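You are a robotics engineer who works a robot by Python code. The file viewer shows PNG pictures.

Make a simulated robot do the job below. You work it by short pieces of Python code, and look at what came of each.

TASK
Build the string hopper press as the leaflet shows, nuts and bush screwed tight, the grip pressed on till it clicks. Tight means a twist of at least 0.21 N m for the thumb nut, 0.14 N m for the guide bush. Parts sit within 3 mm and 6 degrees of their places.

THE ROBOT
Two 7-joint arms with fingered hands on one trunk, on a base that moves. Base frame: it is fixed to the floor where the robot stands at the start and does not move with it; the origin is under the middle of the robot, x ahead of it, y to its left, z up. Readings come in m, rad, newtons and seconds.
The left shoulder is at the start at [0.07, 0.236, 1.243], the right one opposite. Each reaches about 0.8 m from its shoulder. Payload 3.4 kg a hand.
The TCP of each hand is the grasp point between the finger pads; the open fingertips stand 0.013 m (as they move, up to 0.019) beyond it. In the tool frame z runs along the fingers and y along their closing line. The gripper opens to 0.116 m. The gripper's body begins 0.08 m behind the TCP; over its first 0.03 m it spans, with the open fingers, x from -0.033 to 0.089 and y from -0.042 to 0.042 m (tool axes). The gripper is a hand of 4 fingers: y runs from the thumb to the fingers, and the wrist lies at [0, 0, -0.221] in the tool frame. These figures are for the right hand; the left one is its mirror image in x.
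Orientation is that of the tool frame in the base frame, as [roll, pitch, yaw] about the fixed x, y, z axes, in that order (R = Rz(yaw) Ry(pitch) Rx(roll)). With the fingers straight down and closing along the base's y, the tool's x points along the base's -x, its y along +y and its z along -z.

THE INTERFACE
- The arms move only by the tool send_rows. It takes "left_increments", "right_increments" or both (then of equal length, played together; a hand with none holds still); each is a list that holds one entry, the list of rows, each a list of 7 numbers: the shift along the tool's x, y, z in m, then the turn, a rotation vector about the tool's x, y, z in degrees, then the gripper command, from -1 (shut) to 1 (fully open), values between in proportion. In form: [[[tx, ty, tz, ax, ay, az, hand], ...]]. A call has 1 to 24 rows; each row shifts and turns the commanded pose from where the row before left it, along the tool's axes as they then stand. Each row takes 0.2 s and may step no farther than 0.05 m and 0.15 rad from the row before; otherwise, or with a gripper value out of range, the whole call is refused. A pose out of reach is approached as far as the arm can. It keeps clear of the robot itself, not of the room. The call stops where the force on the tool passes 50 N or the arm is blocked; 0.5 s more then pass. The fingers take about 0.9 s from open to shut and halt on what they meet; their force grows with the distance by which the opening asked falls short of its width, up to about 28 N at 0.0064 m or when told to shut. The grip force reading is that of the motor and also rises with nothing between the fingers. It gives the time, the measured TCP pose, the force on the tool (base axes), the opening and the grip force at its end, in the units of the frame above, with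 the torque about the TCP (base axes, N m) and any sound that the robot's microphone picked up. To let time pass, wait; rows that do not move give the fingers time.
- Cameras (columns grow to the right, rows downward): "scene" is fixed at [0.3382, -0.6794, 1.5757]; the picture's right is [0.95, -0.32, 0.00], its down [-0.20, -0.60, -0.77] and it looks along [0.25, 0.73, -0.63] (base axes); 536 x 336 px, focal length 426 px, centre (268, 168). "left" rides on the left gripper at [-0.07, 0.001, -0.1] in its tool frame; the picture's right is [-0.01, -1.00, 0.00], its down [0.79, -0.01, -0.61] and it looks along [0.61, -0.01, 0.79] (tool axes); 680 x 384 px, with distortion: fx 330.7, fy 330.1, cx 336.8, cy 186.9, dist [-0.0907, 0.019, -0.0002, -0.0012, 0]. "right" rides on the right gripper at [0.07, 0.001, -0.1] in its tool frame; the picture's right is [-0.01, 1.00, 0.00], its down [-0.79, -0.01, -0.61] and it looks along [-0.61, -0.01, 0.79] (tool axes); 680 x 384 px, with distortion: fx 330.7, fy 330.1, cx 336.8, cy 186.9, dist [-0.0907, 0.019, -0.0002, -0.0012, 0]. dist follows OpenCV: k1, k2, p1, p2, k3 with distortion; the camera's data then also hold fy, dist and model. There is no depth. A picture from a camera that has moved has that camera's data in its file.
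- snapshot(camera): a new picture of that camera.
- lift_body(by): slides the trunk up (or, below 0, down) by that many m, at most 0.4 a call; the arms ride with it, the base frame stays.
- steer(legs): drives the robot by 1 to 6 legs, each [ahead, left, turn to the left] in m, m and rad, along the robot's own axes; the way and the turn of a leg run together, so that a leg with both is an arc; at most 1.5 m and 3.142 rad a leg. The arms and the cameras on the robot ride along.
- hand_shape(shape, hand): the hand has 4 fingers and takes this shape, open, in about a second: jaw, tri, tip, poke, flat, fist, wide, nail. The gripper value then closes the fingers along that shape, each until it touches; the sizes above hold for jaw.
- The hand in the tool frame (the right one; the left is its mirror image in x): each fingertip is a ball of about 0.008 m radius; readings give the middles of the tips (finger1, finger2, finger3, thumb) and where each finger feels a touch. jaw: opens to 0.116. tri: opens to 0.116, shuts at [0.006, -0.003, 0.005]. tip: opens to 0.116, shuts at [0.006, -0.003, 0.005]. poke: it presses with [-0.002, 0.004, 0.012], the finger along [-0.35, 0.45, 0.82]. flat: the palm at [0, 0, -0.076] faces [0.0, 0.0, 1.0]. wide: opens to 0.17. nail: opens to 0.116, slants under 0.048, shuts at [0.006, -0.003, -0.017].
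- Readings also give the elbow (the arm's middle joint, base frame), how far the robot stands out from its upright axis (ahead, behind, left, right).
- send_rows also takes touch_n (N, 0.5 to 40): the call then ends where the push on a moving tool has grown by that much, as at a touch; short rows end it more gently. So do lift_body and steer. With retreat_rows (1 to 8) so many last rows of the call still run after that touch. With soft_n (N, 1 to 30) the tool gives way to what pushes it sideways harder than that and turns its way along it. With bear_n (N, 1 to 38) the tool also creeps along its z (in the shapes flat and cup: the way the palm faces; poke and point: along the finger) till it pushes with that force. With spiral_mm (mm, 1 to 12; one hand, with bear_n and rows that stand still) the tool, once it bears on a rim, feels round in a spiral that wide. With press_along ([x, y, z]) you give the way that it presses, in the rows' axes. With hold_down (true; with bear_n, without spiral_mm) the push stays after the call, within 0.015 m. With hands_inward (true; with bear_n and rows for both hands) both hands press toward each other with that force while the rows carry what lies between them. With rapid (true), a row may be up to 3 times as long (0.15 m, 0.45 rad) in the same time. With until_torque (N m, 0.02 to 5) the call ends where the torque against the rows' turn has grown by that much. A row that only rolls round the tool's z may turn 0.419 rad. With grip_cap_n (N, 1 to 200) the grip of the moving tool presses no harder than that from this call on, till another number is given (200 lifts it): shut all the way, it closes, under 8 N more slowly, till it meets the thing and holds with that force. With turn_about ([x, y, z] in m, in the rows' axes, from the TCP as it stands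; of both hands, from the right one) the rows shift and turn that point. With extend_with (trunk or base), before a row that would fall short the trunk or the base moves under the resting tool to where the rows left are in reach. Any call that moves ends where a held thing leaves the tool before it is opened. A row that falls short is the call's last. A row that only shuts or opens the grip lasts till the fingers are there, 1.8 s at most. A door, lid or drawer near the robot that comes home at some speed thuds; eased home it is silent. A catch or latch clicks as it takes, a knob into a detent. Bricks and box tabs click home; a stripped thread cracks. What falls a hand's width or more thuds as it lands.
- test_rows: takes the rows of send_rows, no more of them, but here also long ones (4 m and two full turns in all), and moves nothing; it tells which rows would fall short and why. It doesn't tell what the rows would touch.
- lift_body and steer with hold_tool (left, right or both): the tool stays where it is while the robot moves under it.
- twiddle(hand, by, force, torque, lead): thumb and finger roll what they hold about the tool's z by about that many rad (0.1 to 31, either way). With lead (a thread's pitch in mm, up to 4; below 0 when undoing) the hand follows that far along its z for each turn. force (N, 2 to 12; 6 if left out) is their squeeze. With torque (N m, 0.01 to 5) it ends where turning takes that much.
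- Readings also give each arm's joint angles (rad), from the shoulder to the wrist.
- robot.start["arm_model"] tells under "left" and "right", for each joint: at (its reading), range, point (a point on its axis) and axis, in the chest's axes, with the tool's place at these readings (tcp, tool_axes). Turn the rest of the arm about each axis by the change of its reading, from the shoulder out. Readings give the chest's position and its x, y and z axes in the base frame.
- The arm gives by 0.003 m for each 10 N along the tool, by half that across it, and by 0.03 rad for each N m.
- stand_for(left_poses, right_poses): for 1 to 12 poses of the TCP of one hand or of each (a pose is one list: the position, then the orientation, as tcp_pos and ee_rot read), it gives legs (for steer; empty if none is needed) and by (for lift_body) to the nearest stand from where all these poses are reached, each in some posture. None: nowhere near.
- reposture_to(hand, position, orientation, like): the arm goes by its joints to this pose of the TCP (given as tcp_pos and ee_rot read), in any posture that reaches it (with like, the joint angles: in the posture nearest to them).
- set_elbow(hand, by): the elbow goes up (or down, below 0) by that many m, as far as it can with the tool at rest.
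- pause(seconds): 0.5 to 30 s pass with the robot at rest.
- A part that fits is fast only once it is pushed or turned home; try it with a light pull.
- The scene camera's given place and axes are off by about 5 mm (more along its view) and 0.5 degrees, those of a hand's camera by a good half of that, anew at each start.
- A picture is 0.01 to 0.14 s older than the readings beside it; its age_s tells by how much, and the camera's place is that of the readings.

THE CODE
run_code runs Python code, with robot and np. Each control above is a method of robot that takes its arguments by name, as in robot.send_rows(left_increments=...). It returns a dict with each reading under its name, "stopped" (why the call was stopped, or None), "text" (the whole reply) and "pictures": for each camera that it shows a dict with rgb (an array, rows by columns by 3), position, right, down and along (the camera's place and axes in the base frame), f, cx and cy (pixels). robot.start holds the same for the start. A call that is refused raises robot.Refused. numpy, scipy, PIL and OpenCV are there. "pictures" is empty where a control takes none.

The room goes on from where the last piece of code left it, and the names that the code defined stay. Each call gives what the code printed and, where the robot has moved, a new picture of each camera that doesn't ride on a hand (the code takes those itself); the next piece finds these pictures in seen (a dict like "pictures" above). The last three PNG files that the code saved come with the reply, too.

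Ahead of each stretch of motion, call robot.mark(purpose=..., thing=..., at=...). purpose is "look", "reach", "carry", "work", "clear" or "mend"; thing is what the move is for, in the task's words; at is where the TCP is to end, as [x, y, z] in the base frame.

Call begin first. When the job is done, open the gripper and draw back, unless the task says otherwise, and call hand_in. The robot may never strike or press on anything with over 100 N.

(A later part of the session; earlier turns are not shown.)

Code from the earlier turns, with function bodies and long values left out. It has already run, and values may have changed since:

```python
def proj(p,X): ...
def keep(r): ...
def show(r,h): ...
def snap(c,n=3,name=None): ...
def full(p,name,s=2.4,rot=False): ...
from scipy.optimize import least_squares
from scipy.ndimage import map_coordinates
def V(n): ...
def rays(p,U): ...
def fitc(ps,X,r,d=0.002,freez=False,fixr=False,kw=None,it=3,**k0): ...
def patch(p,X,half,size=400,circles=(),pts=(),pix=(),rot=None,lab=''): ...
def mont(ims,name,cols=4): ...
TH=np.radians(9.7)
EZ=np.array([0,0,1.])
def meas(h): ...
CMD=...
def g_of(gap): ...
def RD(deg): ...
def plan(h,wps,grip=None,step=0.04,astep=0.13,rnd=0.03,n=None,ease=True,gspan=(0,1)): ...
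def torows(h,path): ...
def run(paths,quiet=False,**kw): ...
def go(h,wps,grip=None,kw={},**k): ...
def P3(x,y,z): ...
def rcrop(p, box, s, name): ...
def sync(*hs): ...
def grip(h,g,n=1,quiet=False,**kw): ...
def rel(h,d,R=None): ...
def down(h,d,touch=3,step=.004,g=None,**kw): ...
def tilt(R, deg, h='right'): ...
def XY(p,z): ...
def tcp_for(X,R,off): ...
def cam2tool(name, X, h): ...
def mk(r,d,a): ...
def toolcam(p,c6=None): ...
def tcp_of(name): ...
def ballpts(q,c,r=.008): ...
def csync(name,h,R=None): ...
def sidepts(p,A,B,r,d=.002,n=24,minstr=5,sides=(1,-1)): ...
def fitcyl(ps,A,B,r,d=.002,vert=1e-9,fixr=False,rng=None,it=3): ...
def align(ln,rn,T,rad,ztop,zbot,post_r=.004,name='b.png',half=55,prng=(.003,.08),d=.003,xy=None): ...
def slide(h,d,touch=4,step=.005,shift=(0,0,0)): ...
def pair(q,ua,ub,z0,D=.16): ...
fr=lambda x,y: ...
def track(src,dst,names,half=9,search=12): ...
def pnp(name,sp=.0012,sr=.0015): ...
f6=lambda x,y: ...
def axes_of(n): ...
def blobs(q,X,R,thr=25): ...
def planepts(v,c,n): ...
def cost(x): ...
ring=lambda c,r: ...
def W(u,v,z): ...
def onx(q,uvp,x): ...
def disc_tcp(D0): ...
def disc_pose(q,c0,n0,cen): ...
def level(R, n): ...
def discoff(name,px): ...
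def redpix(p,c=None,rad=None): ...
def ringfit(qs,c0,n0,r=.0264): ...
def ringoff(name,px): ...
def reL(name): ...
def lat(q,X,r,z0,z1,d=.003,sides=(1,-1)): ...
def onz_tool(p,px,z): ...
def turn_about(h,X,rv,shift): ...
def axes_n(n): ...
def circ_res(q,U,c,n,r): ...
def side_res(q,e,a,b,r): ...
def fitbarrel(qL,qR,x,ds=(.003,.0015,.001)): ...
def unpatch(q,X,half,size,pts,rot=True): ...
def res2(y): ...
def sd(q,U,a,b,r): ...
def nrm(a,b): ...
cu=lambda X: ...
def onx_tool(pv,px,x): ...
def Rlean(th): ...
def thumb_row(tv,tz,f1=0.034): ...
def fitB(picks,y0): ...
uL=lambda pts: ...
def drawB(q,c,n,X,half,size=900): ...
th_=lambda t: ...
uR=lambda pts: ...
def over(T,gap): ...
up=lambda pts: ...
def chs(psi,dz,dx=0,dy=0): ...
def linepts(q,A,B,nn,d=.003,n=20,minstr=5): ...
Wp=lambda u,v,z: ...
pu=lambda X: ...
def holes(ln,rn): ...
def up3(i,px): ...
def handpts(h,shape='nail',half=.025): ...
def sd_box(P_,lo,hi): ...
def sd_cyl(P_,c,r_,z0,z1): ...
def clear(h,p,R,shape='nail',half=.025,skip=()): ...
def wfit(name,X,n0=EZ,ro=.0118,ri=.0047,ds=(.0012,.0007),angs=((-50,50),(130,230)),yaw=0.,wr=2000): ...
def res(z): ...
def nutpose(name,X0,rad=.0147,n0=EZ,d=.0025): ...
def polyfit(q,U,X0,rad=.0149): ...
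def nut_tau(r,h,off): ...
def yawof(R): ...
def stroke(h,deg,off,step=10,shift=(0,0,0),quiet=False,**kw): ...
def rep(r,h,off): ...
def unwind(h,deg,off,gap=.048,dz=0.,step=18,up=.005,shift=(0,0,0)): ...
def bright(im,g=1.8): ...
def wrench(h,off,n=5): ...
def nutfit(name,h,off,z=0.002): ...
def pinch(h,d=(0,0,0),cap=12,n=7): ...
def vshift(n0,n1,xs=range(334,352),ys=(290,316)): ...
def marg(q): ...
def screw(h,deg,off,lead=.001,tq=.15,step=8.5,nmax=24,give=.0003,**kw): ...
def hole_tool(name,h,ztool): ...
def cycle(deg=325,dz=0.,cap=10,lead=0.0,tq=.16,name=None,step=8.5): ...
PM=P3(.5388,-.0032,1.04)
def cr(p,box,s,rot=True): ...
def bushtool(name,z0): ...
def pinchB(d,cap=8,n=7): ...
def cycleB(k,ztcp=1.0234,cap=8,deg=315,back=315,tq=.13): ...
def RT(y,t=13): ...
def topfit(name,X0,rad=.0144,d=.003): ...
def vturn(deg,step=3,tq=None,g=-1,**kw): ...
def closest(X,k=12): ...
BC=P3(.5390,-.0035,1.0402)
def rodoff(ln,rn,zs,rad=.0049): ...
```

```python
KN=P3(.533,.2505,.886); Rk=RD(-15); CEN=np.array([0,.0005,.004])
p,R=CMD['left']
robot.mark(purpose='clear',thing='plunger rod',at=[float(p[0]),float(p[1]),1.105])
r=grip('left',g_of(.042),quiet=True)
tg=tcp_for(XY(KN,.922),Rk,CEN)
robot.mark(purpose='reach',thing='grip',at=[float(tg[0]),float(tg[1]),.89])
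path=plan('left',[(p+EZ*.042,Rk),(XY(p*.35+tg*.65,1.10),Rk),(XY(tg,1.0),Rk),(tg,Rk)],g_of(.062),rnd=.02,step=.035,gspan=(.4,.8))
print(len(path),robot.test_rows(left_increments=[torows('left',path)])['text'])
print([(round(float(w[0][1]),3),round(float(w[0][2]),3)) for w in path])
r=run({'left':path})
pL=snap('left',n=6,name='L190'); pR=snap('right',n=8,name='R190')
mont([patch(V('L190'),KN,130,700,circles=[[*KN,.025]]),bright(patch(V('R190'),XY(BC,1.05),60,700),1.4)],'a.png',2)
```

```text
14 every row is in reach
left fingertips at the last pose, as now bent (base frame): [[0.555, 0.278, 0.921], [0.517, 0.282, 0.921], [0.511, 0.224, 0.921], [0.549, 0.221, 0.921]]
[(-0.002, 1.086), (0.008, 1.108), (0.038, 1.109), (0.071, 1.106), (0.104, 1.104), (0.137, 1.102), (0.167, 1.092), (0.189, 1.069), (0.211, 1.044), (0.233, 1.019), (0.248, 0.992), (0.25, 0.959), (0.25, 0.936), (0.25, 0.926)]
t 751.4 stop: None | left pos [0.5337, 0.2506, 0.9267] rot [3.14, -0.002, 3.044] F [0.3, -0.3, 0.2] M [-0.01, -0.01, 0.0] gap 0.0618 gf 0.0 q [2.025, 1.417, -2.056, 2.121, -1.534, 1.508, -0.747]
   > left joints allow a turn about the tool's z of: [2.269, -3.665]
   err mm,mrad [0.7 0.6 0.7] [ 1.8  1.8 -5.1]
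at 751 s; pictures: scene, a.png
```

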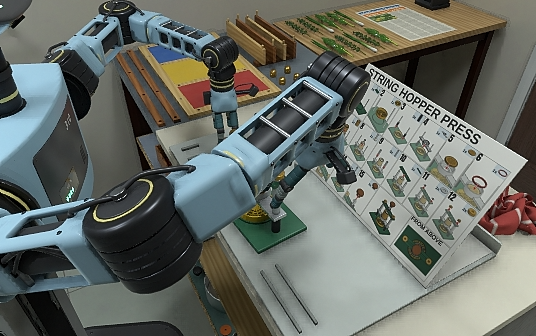

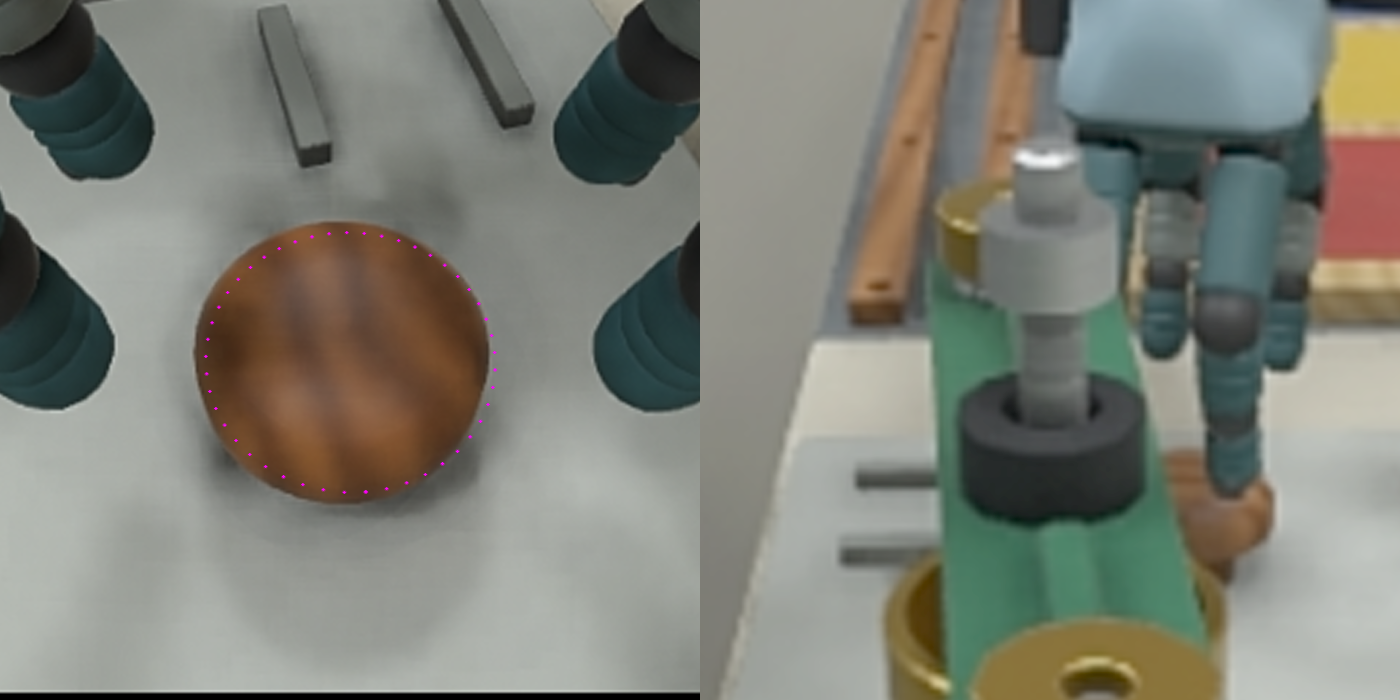

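```python
def knobedge(name,X,r=.027,angs=None):
    q=V(name); c=proj(q,X)[0]; d=np.linalg.norm(X-q['position']); R0=r*331/d; im=q['acc']; S=im[...,0]-im[...,2]; out=[]
    for a in (np.radians(angs) if angs is not None else np.linspace(0,2*np.pi,72,endpoint=False)):
        t=np.linspace(.45,1.7,160)*R0; U=c+np.outer(t,[np.cos(a),np.sin(a)])
        I=np.stack([map_coordinates(im[...,k],[U[:,1],U[:,0]],order=1,mode='nearest') for k in range(3)],-1)
        sat=(I[:,0]-I[:,2])/(I.sum(1)+30); ins=sat>.08
        if not ins[0]: continue
        j=np.argmin(ins)
        if j==0: continue
        k=min(j+10,159)
        if I[k,1]-I[k,0]>10 or I[k].mean()<70: continue   # a finger hides the edge
        lum=I.mean(1); j0=max(j-8,0); gg=np.gradient(lum)[j0:k]; out.append(U[j0+np.argmax(gg)])
    return np.array(out)
names=['L190','L151','L29','L5','L4','L76','L184']
ED={n:knobedge(n,KN) for n in names}; print({n:len(e) for n,e in ED.items()})
def kres(y,n,sh=(0,0)):
    q=V(n); D=rays(q,ED[n]); s=np.array([1,1,y[3]/y[4]]); o=(q['position']-y[:3]-np.r_[sh,0])*s; Ds=D*s; Ds/=np.linalg.norm(Ds,axis=1)[:,None]
    return (np.linalg.norm(np.cross(o,Ds),axis=1)-y[3])/(np.linalg.norm(q['position']-y[:3])/331)
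s=least_squares(lambda y:np.concatenate([kres(y,n) for n in names if len(ED[n])]),np.r_[KN,.025,.017],x_scale=.001,loss='cauchy',f_scale=.7); KE=s.x; print(KE.round(4),np.median(np.abs(s.fun)))
s2=least_squares(lambda y:kres(np.r_[y[:2],KE[2],y[2],KE[4]],'L190'),np.r_[KE[:2],KE[3]],x_scale=.001,loss='cauchy',f_scale=.5); K1=np.r_[s2.x[:2],KE[2]]; print(s2.x.round(4),np.median(np.abs(s2.fun)))
p,R=tcp_of('L190'); print('centre - knob',((p+R@CEN-K1)*1000).round(1))
mont([bright(patch(V(n),KN,int(.04*331/np.linalg.norm(KN-V(n)['position']))+5,400,lab=n,pix=ED[n],circles=[[*KE[:4]],[KE[0],KE[1],.8633,.013]],pts=[KE[:3]+EZ*KE[4]]),1.3) for n in names],'a.png',4)
```

```text
{'L190': 72, 'L151': 48, 'L29': 45, 'L5': 45, 'L4': 32, 'L76': 47, 'L184': 0}
[0.5335 0.2495 0.8866 0.0257 0.0161] 0.8813020286377372
[0.5337 0.2488 0.0255] 0.4359326325345694
centre - knob [-0.6  1.5 35.7]
at 751 s; pictures: a.png
```

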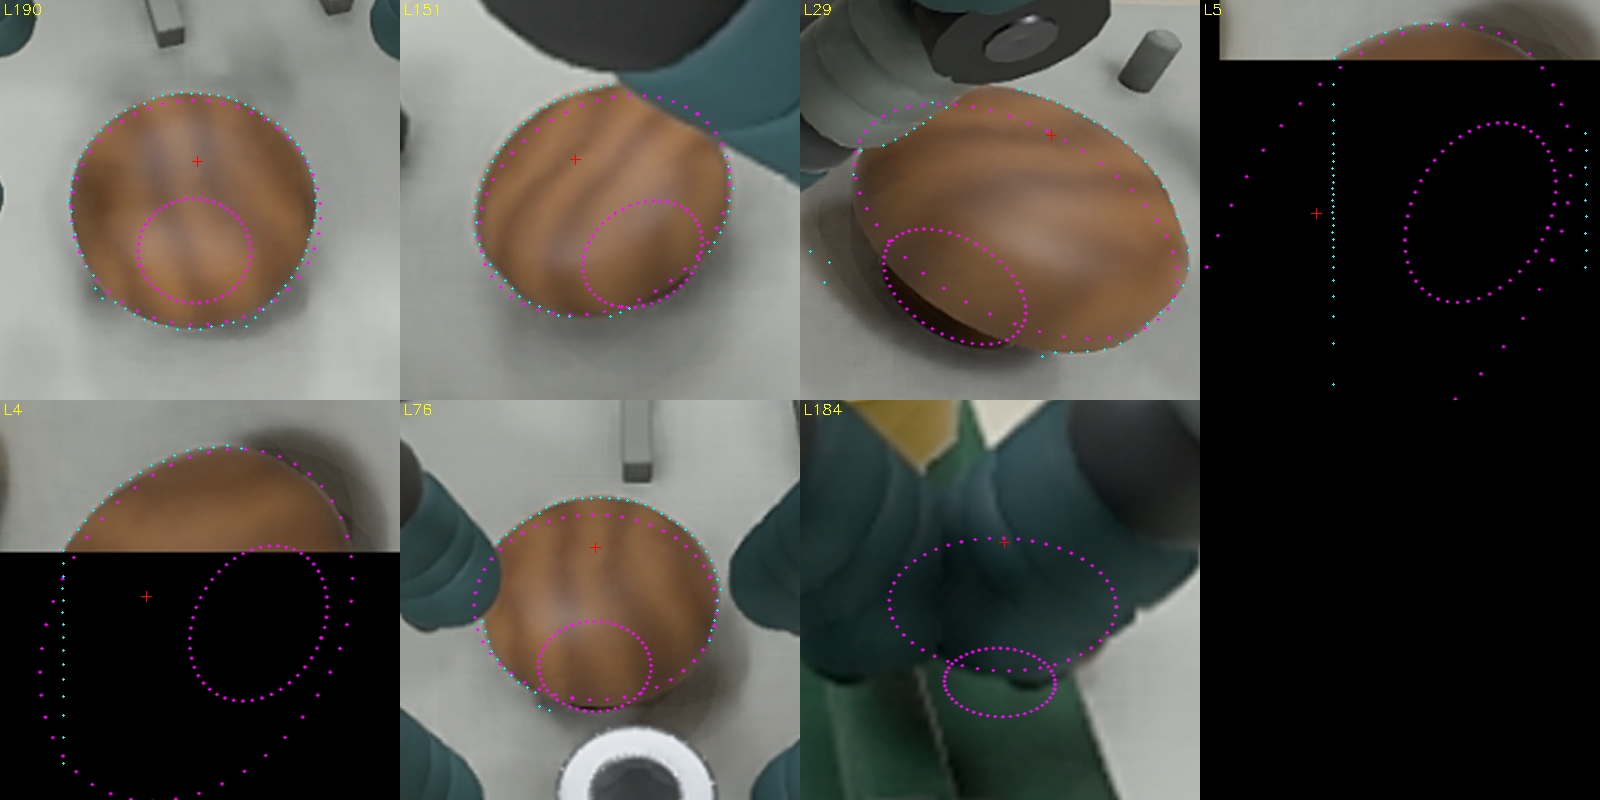

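```python
p,R=CMD['left']
r=go('left',[(p+np.array([.0006,-.0015,-.0365]),R)],step=.012)
r=grip('left',-1,n=8,grip_cap_n=18)
pL=snap('left',n=6,name='L191')
def knobfit(name,X):
    ED[name]=knobedge(name,X); s=least_squares(lambda y:kres(np.r_[y,.0255,KE[4]],name),X,x_scale=.001,loss='cauchy',f_scale=.5)
    print(name,'knob',s.x.round(4),round(np.median(np.abs(s.fun)),2),len(ED[name]),'tool',cam2tool(name,s.x,'left').round(4)); return s.x
K2=knobfit('L191',K1)
mont([patch(V('L191'),(337,170),130,700,rot=True,pix=ED['L191'],circles=[[*K2,.0255]])],'a.png',2)
```

```text
t 752.7 stop: None | left pos [0.5347, 0.249, 0.89] rot [3.138, -0.004, 3.044] F [0.2, 0.9, -0.3] M [0.03, 0.0, -0.01] gap 0.0618 gf 0.0 q [1.943, 1.398, -2.093, 2.108, -1.599, 1.408, -0.738]
   > left joints allow a turn about the tool's z of: [2.269, -3.665]
   err mm,mrad [1.1 0.5 0.5] [ 4.   3.6 -5.1]
t 755.7 stop: None | left pos [0.5346, 0.2491, 0.8899] rot [3.14, -0.002, 3.044] F [-0.8, -0.2, 0.3] M [0.03, 0.01, 0.01] gap 0.0294 gf 12.5 q [1.943, 1.4, -2.093, 2.108, -1.599, 1.408, -0.738]
   > left_touch: [[-0.015, 0.0187, 0.0043], [0.0171, 0.0178, 0.0033], [0.0158, -0.0204, 0.0046], [-0.0165, -0.0172, 0.0023]]
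   > left joints allow a turn about the tool's z of: [2.269, -3.665]
   err mm,mrad [1.  0.6 0.4] [ 1.8  1.8 -5.1]
   tips [[-0.0185, 0.0224, 0.0042], [0.0191, 0.0198, 0.0026], [0.0189, -0.0238, 0.0044], [-0.019, -0.0185, 0.0031]]
L191 knob [0.5332 0.2497 0.8869] 0.29 32 tool [0.     0.0006 0.003 ]
at 756 s; pictures: scene, a.png
```

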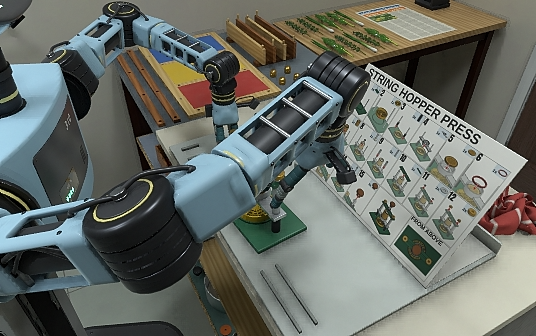

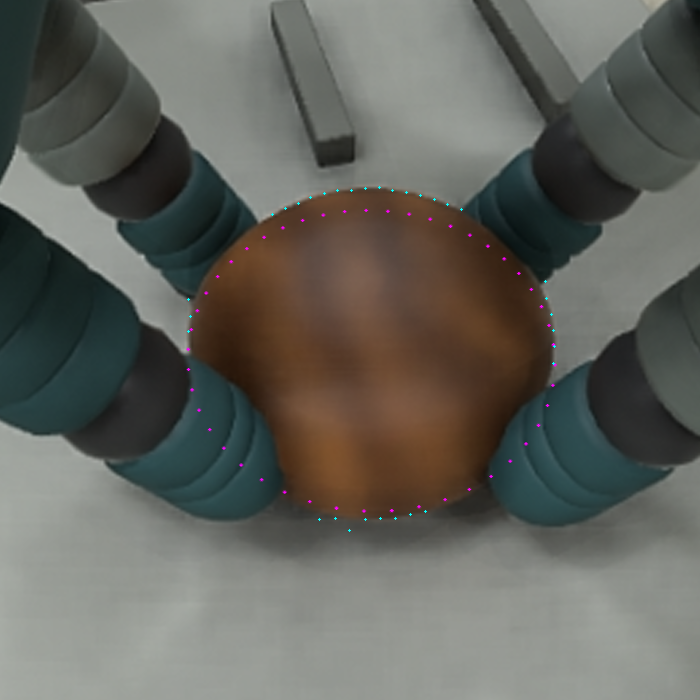

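```python
qr=V('R190'); br,E,e=fitc(qr,BC,.0148,d=.002,n=96); print('bush',br.round(4),'pin',lat(qr,br[:3],.005,1.073,1.079,d=.002),'collar',lat(qr,br[:3],.01,1.062,1.068,d=.002),'shaft',lat(qr,br[:3],.005,1.045,1.053,d=.002))
KO=np.array([0,.0006,.003]); tg=tcp_for(XY(BC,1.1105),Rk,KO); p,R=CMD['left']
robot.mark(purpose='carry',thing='grip',at=[float(tg[0]),float(tg[1]),1.097])
path=plan('left',[(p+EZ*.04,Rk),(XY(p*.85+tg*.15,1.05),Rk),(XY(p*.55+tg*.45,1.125),Rk),(XY(tg,1.127),Rk),(tg,Rk)],rnd=.025,step=.033)
print(len(path),robot.test_rows(left_increments=[torows('left',path)])['text'])
r=run({'left':path}); print(r['left_fingertips'])
pL=snap('left',n=6,name='L192'); pR=snap('right',n=8,name='R192')
full(V('L192'),'b.png',2,True)
mont([bright(patch(V('R192'),XY(BC,1.08),60,900),1.5)],'a.png',2)
```

```text
bush [ 0.5389 -0.0032  1.0402  0.0149] pin (np.float64(-0.22), np.float64(5.04), array([-0.98, -0.18,  0.  ])) collar (np.float64(-0.07), np.float64(10.12), array([-0.98, -0.18,  0.  ])) shaft (np.float64(-0.03), np.float64(5.67), array([-0.98, -0.18,  0.  ]))
15 every row is in reach
left fingertips at the last pose, as now bent (base frame): [[0.56, 0.017, 1.109], [0.522, 0.018, 1.11], [0.517, -0.026, 1.109], [0.556, -0.023, 1.11]]
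t 760.1 stop: None | left pos [0.5377, -0.0022, 1.1124] rot [3.138, -0.002, 3.044] F [1.1, 0.3, -0.6] M [0.0, -0.01, 0.03] gap 0.0285 gf 18.2 q [2.187, 0.487, -1.78, 1.58, -1.031, 1.663, -0.374]
   > left_touch: [[-0.0156, 0.0173, 0.0045], [0.0173, 0.0165, 0.0033], [0.0146, -0.0201, 0.0045], [-0.0194, -0.0171, 0.0032]]
   > left joints allow a turn about the tool's z of: [2.618, -3.84]
   err mm,mrad [-1.2  1.9 -1.1] [ 3.8  1.7 -5.1]
[[-0.0186, 0.0225, 0.004], [0.0184, 0.0185, 0.0035], [0.019, -0.0225, 0.0043], [-0.0201, -0.0185, 0.0032]]
at 760 s; pictures: scene, b.png, a.png
```

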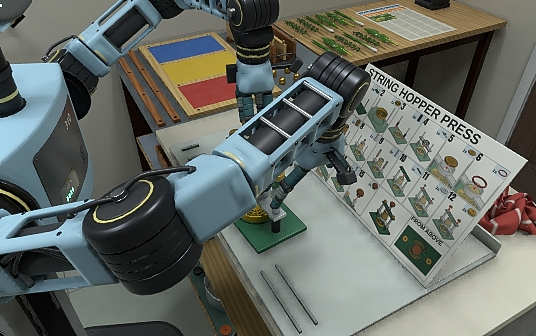

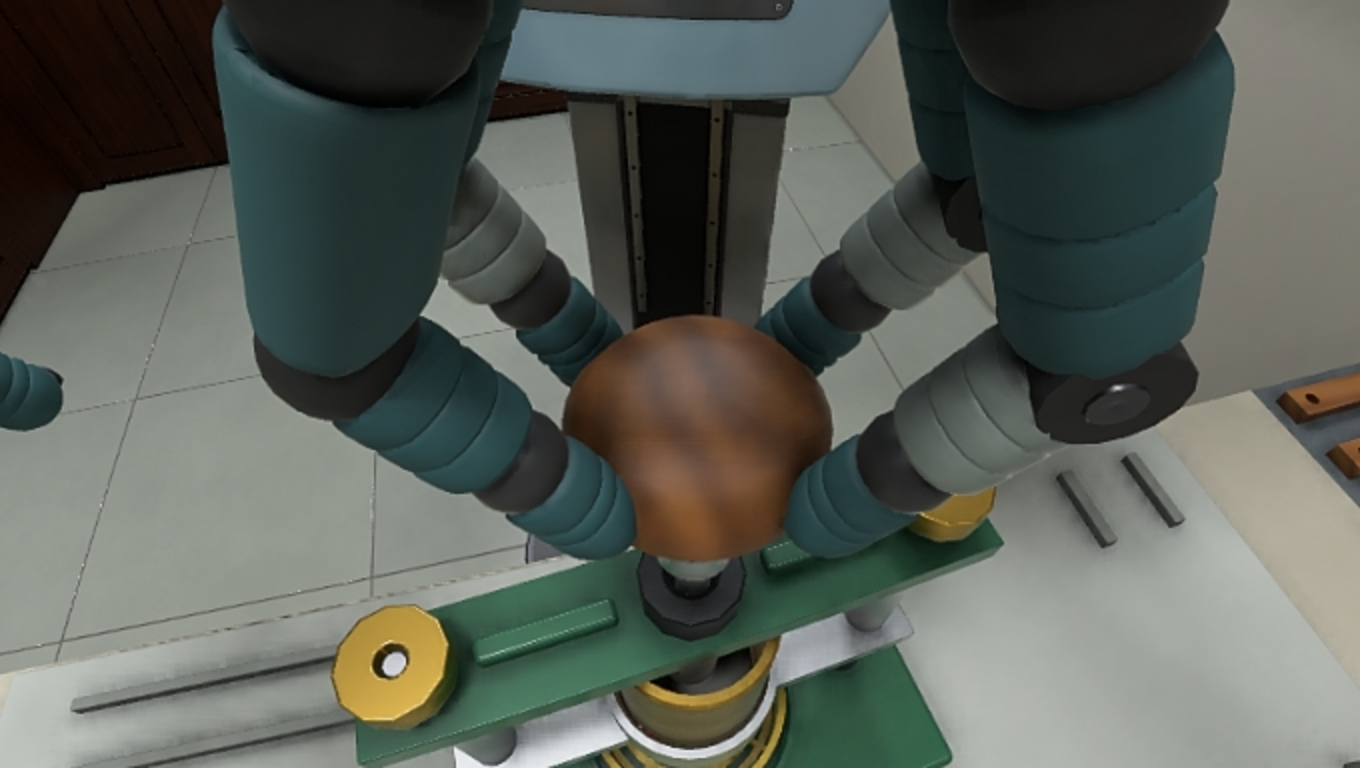

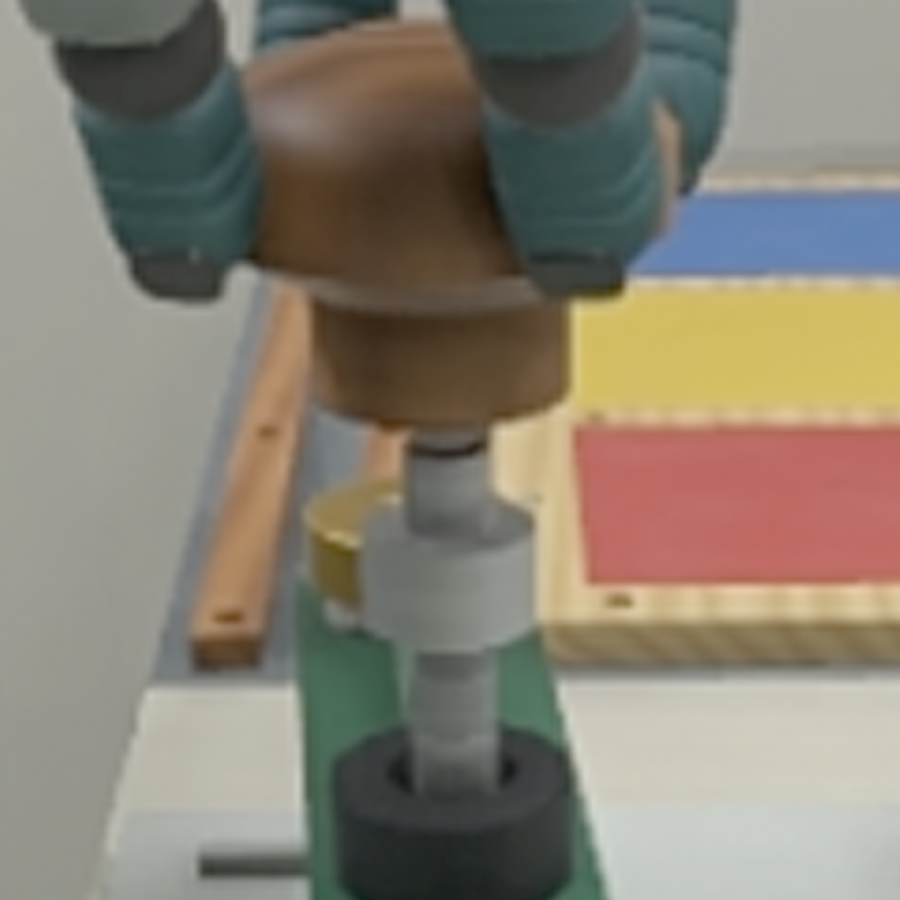

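```python
q=V('L192'); qr=V('R192'); p,R=tcp_of('L192')
K3=knobfit('L192',p+R@KO)
# silhouette's left and right extremes, for a check
im=q['acc']; row=int(round(proj(q,K3)[0][1])); 
bl,E,e=fitc(q,BC,.0144,d=.002,fixr=True,n=96); bl,E,e=fitc(q,bl[:3],.0144,d=.001,fixr=True,n=96); print('bush L',bl.round(4),e)
cl,Ec,e=fitc(q,XY(bl,1.0605),.01,d=.002,fixr=True,n=40,ang=(-55,45)); print('collar bottom L',cl.round(4),e,len(Ec[0]))
print('knob - bush',((K3-bl[:3])*1000).round(1),'knob - collar',((K3-cl[:3])*1000).round(1))
print('R neck',lat(qr,BC,.0145,1.087,1.094,d=.003),'pin',lat(qr,BC,.005,1.073,1.079,d=.002))
mont([bright(patch(q,XY(BC,1.08),90,900,pix=np.vstack([ED['L192'],Ec[0]]),circles=[bl,cl,[*K3,.0255]]),1.4)],'a.png',2)
```

```text
L192 knob [ 0.5384 -0.0022  1.1093] 0.27 14 tool [-0.0014 -0.0001  0.0039]
bush L [ 0.5374 -0.0023  1.0402  0.0144] 0.33584127956796905
collar bottom L [ 0.5385 -0.0019  1.0605  0.01  ] 0.09165630952961931 40
knob - bush [ 1.   0.1 69.1] knob - collar [-0.  -0.3 48.8]
R neck (np.float64(0.77), np.float64(13.98), array([-0.98, -0.18,  0.  ])) pin (np.float64(0.32), np.float64(5.08), array([-0.98, -0.18,  0.  ]))
at 760 s; pictures: a.png
```

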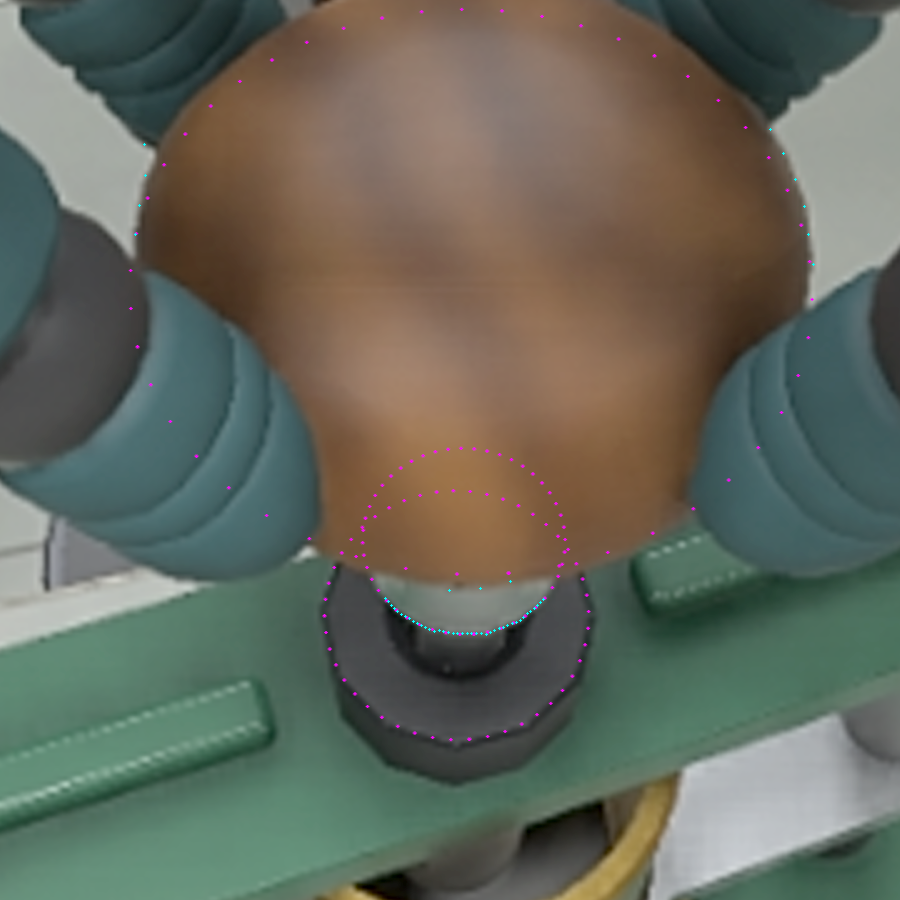

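```python
r=slide('left',.016,touch=4,step=.003,shift=(.00045,.0004,0))
pL=snap('left',n=6,name='L193'); pR=snap('right',n=8,name='R193')
CK=proj(V('R192'),XY(BC,1.075))[0]
mont([bright(patch(V('R192'),CK,55,700,rot=True),1.5),bright(patch(V('R193'),CK,55,700,rot=True),1.5)],'a.png',2)
```

```text
t 761.9 stop: None | left pos [0.5379, -0.0033, 1.0994] rot [3.14, -0.002, 3.044] F [0.6, -0.3, 3.2] M [-0.01, -0.02, 0.02] gap 0.0284 gf 17.3 q [2.164, 0.496, -1.791, 1.607, -1.052, 1.634, -0.365]
   > left_touch: [[-0.0162, 0.0181, 0.0041], [0.0175, 0.0171, 0.0033], [0.0154, -0.0205, 0.0042], [-0.018, -0.0174, 0.0028]]
   > left joints allow a turn about the tool's z of: [2.618, -3.84]
   err mm,mrad [-1.5  0.4  1.9] [ 1.8  1.8 -5.1]
at 762 s; pictures: scene, a.png
```

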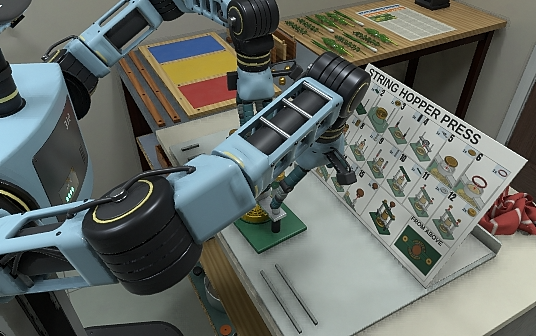

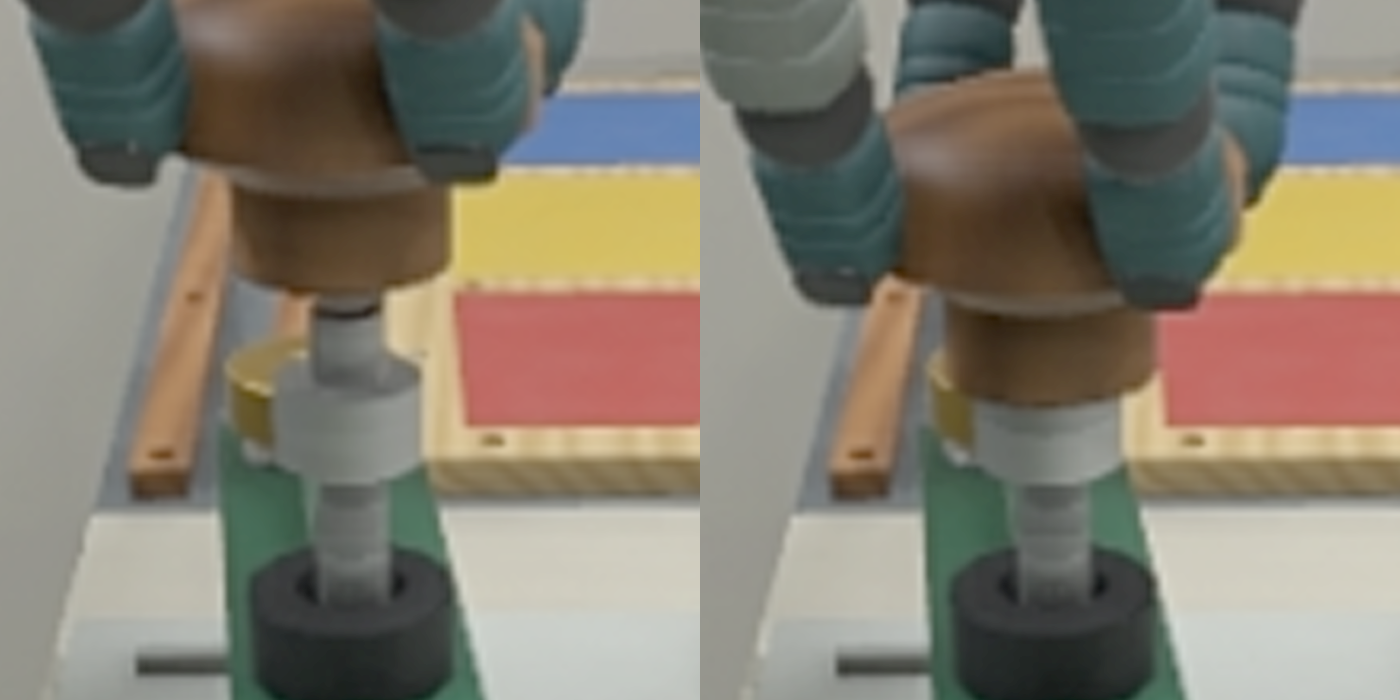

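```python
robot.mark(purpose='work',thing='grip',at=[.5379,-.0033,1.096])
r=robot.send_rows(left_increments=[[[0,0,0,0,0,0,-1]]*7],bear_n=15,grip_cap_n=25); keep(r); sync('left'); print(r['text'])
pL=snap('left',n=6,name='L194'); pR=snap('right',n=8,name='R194')
mont([bright(patch(V('R193'),CK,55,700,rot=True),1.5),bright(patch(V('R194'),CK,55,700,rot=True),1.5)],'a.png',2)
```

```text
time: 764.0
left_tcp_pos: [0.5382, -0.0043, 1.0962]
left_ee_rot: [3.14, 0.0, 3.044]
left_force: [-0.9, 0.5, 14.1]
left_mean force: [-0.07, 0.15, 12.07]
left_moment: [-0.01, 0.03, 0.0]
left_finger_gap: 0.0283
left_grasp_force: 25.1
left_shape: tip
left_fingertips: [[-0.0183, 0.021, 0.003], [0.0192, 0.0169, 0.0034], [0.019, -0.0225, 0.0043], [-0.0201, -0.0185, 0.0032]]
left_touch: [[-0.0162, 0.0179, 0.004], [0.0176, 0.0156, 0.0029], [0.0158, -0.0199, 0.0038], [-0.019, -0.0171, 0.0034]]
left_joint angles: [2.159, 0.497, -1.791, 1.607, -1.058, 1.63, -0.365]
left_elbow: [0.4319, 0.2826, 1.2866]
right_tcp_pos: [0.5712, -0.1749, 1.0896]
right_ee_rot: [-3.141, 0.261, -1.408]
right_force: [0.2, -1.0, 1.0]
right_mean force: [-0.2, 0.15, 0.05]
right_moment: [0.0, 0.01, 0.0]
right_finger_gap: 0.1157
right_grasp_force: 0.0
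right_shape: tip
right_fingertips: [[0.0194, 0.0663, 0.0049], [-0.0192, 0.0659, 0.0048], [-0.0192, -0.0661, 0.0036], [0.0178, -0.0657, 0.0045]]
right_joint angles: [1.983, 0.391, -1.738, 1.173, -0.977, 1.607, 0.403]
right_elbow: [0.3089, -0.3642, 1.253]
left joints allow a turn about the tool's z of: [2.618, -3.665]
trunk travel left (down, up): [-0.658, 0.282]
robot x, y, heading: [0.074, 0.0168, -0.234]
stands out: [0.606, 0.263, 0.41, 0.385]
chest position: [0.0774, 0.0153, 1.1517]
chest axes: [[0.973, -0.2308, -0.0015], [0.2308, 0.973, 0.0003], [0.0014, -0.0006, 1.0]]
heard: snap
at 764 s; pictures: scene, a.png
```

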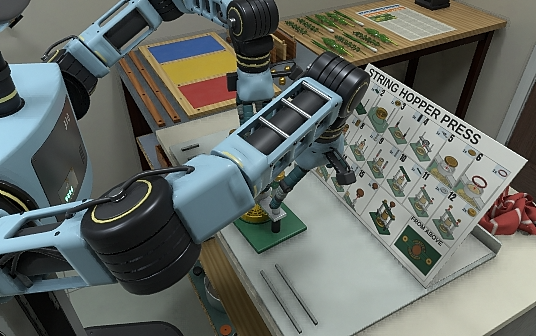

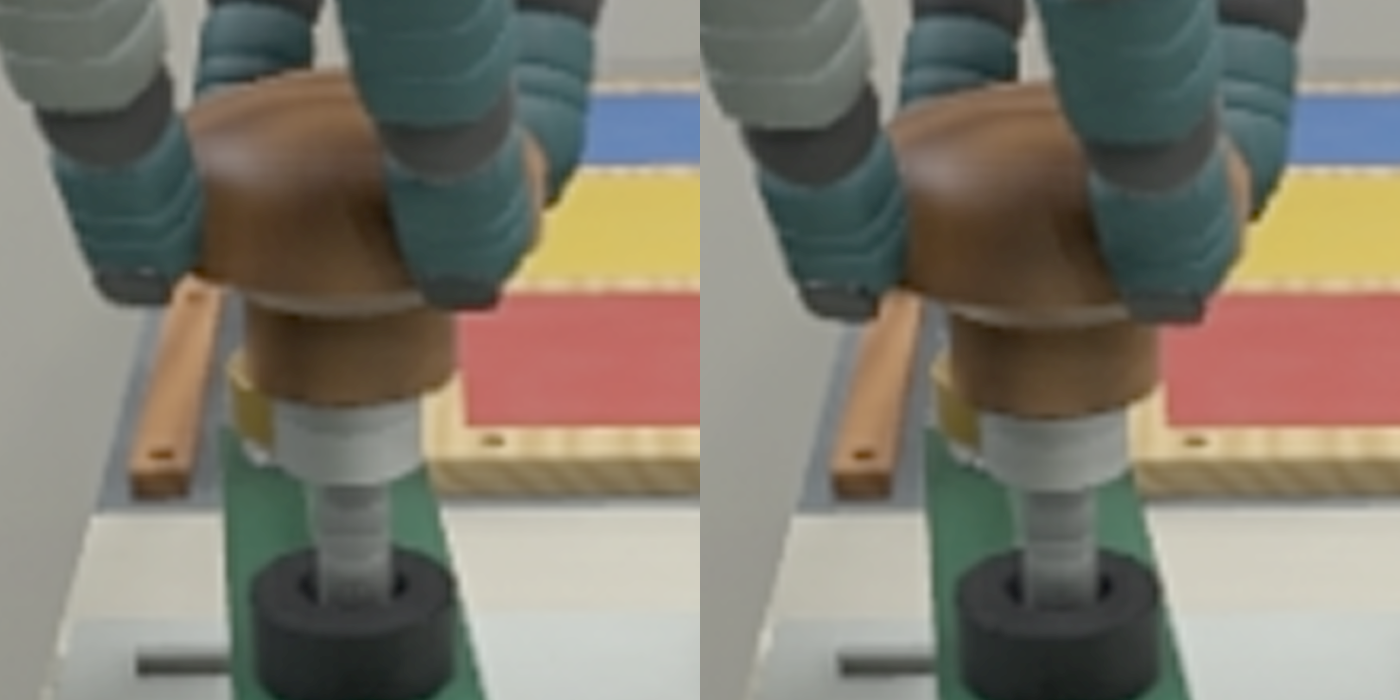

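```python
rows=[[0,0,-.003,0,0,0,-1]]*3+[[0,0,-.002,0,0,0,-1]]+[[0,0,0,0,0,0,-1]]*2
r=robot.send_rows(left_increments=[rows],grip_cap_n=18); keep(r); sync('left'); show(r,'left'); print(r.get('left_mean force'))
pL=snap('left',n=6,name='L195'); pR=snap('right',n=8,name='R195')
mont([bright(patch(V('R194'),CK,55,700,rot=True),1.5),bright(patch(V('R195'),CK,55,700,rot=True),1.5)],'a.png',2)
```

```text
t 765.8 stop: None | left pos [0.5383, -0.0016, 1.1015] rot [3.138, -0.002, 3.044] F [0.3, -1.3, -0.5] M [-0.01, -0.02, 0.03] gap 0.0274 gf 17.9 q [2.168, 0.494, -1.782, 1.6, -1.051, 1.646, -0.365]
   > left_touch: [[-0.0156, 0.0178, 0.0037], [0.017, 0.0164, 0.003], [0.0165, -0.0197, 0.0038], [-0.0181, -0.0165, 0.0034]]
   > left joints allow a turn about the tool's z of: [2.618, -3.84]
[0.03, 0.36, -0.88]
at 766 s; pictures: scene, a.png
```

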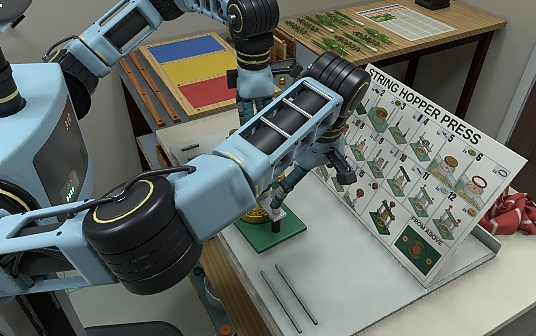

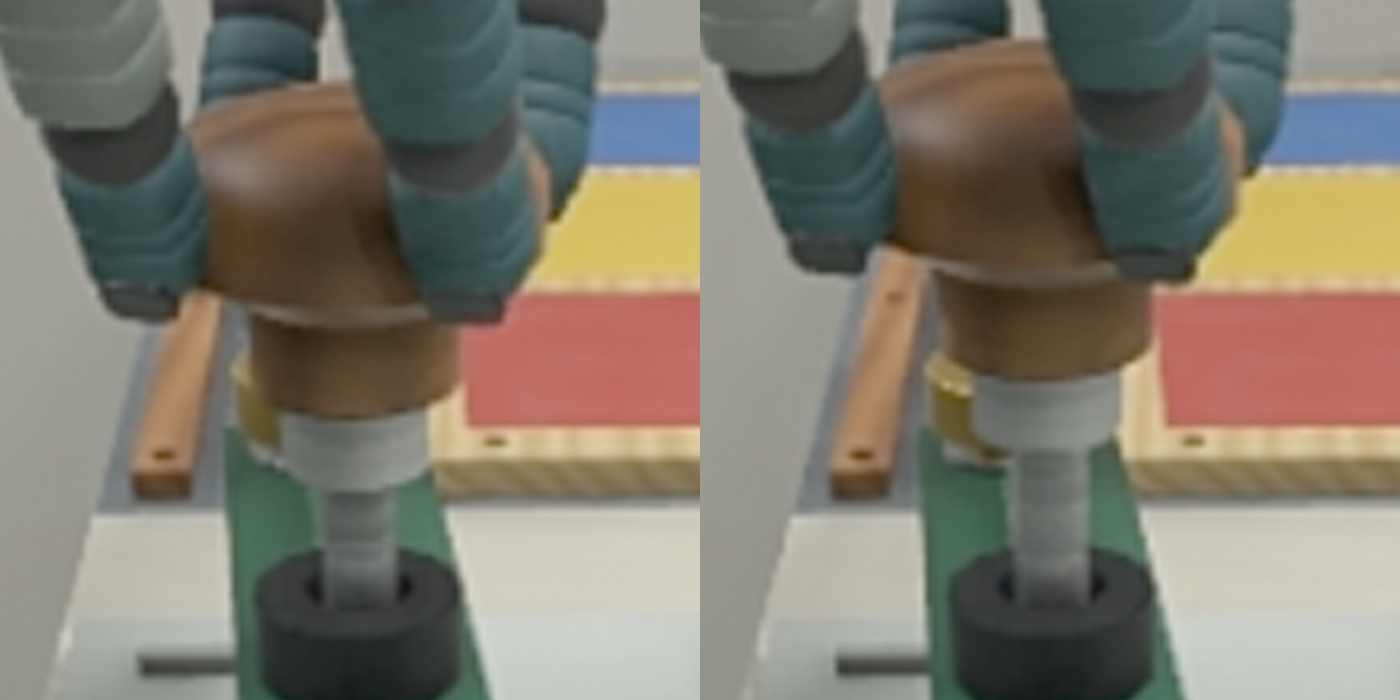

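```python
rows=[[0,0,.002,0,0,0,-1]]*4
r=robot.send_rows(left_increments=[rows],touch_n=3.5); keep(r); sync('left'); show(r,'left')
pR=snap('right',n=8,name='R196')
mont([bright(patch(V('R193'),CK,55,700,rot=True),1.5),bright(patch(V('R196'),CK,55,700,rot=True),1.5)],'a.png',2)
```

```text
t 767.4 stop: stopped in row 4 (left hand): the force on the tool changed by as much as was asked; the commanded pose now lies on the row's line, as far along as the tool got | left pos [0.5379, -0.0019, 1.0993] rot [3.138, -0.004, 3.044] F [-0.6, -0.4, 0.2] M [0.0, -0.03, 0.01] gap 0.0276 gf 18.0 q [2.159, 0.497, -1.784, 1.609, -1.056, 1.639, -0.361]
   > left_touch: [[-0.0155, 0.018, 0.0037], [0.0181, 0.0175, 0.0029], [0.0159, -0.0202, 0.0045], [-0.0187, -0.017, 0.0045]]
   > left joints allow a turn about the tool's z of: [2.618, -3.84]
   > stopped in row 4 (left hand): the force on the tool changed by as much as was asked; the commanded pose now lies on the row's line, as far along as the tool got
at 767 s; pictures: scene, a.png
```

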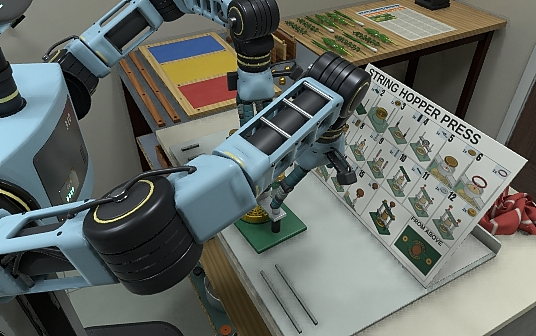

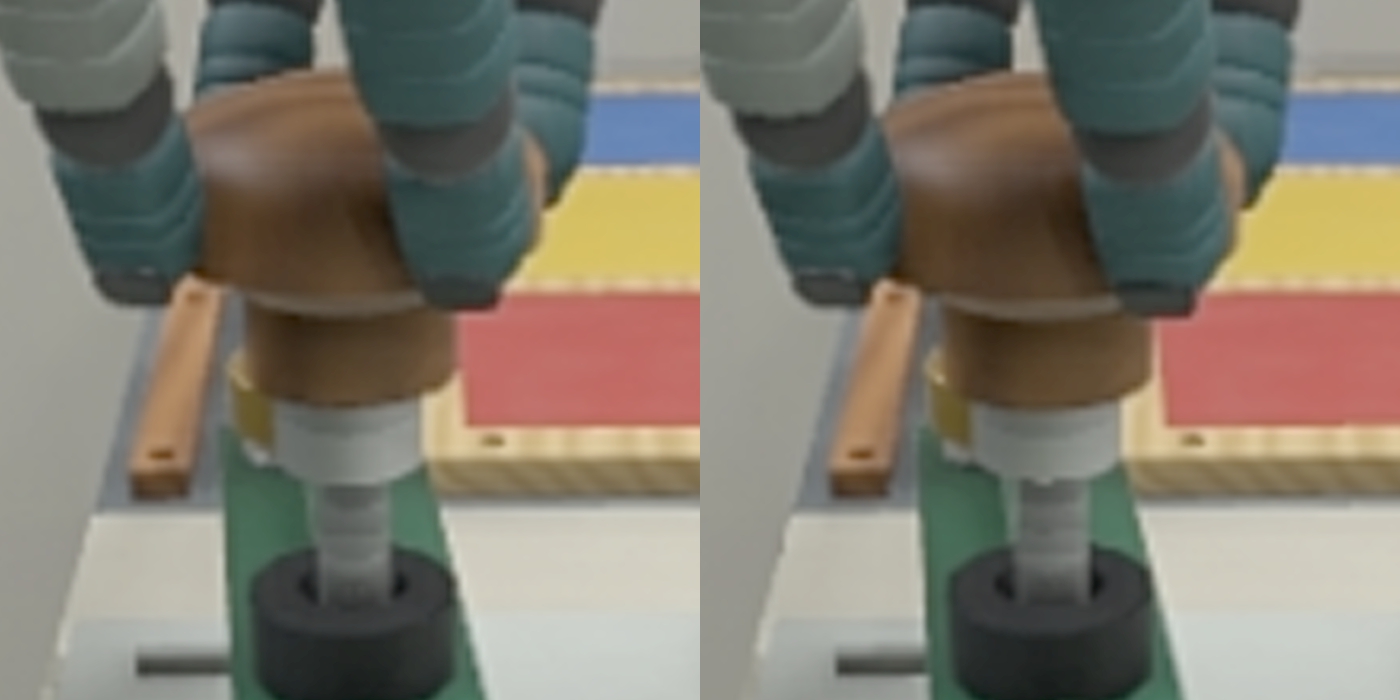

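```python
p,R=meas('left'); CMD['left']=(p,Rk)
a=TH+np.radians(45); tg=XY(PM+.16*np.array([np.cos(a),np.sin(a),0]),1.115); Rf=tilt(RD(45),10,'left')
robot.mark(purpose='clear',thing='grip',at=list(map(float,tg)))
r=grip('left',g_of(.075),quiet=True)
path=plan('left',[(p+EZ*.045,Rk),(XY(p*.5+tg*.5,1.143),RD(15)),(tg,Rf)],1.,rnd=.015,step=.03,gspan=(0,.5))
print(len(path),robot.test_rows(left_increments=[torows('left',path)])['text'])
r=run({'left':path})
pL=snap('left',n=8,name='L197'); pR=snap('right',n=8,name='R197')
full(V('L197'),'a.png',2,True); full(V('R197'),'b.png',2,True)
```

```text
12 every row is in reach
left fingertips at the last pose, as now bent (base frame): [[0.606, 0.167, 1.106], [0.584, 0.137, 1.113], [0.659, 0.083, 1.111], [0.681, 0.114, 1.106]]
t 772.5 stop: None | left pos [0.6329, 0.125, 1.1137] rot [3.135, -0.171, -2.19] F [0.6, 0.0, 0.0] M [0.02, 0.01, -0.02] gap 0.1154 gf 0.0 q [2.176, 0.73, -1.927, 1.309, -0.991, 1.723, 0.176]
   > left joints allow a turn about the tool's z of: [3.142, -2.967]
   err mm,mrad [ 1.6 -2.4 -1.3] [ 6.6  3.2 -4.2]
at 773 s; pictures: scene, a.png, b.png
```

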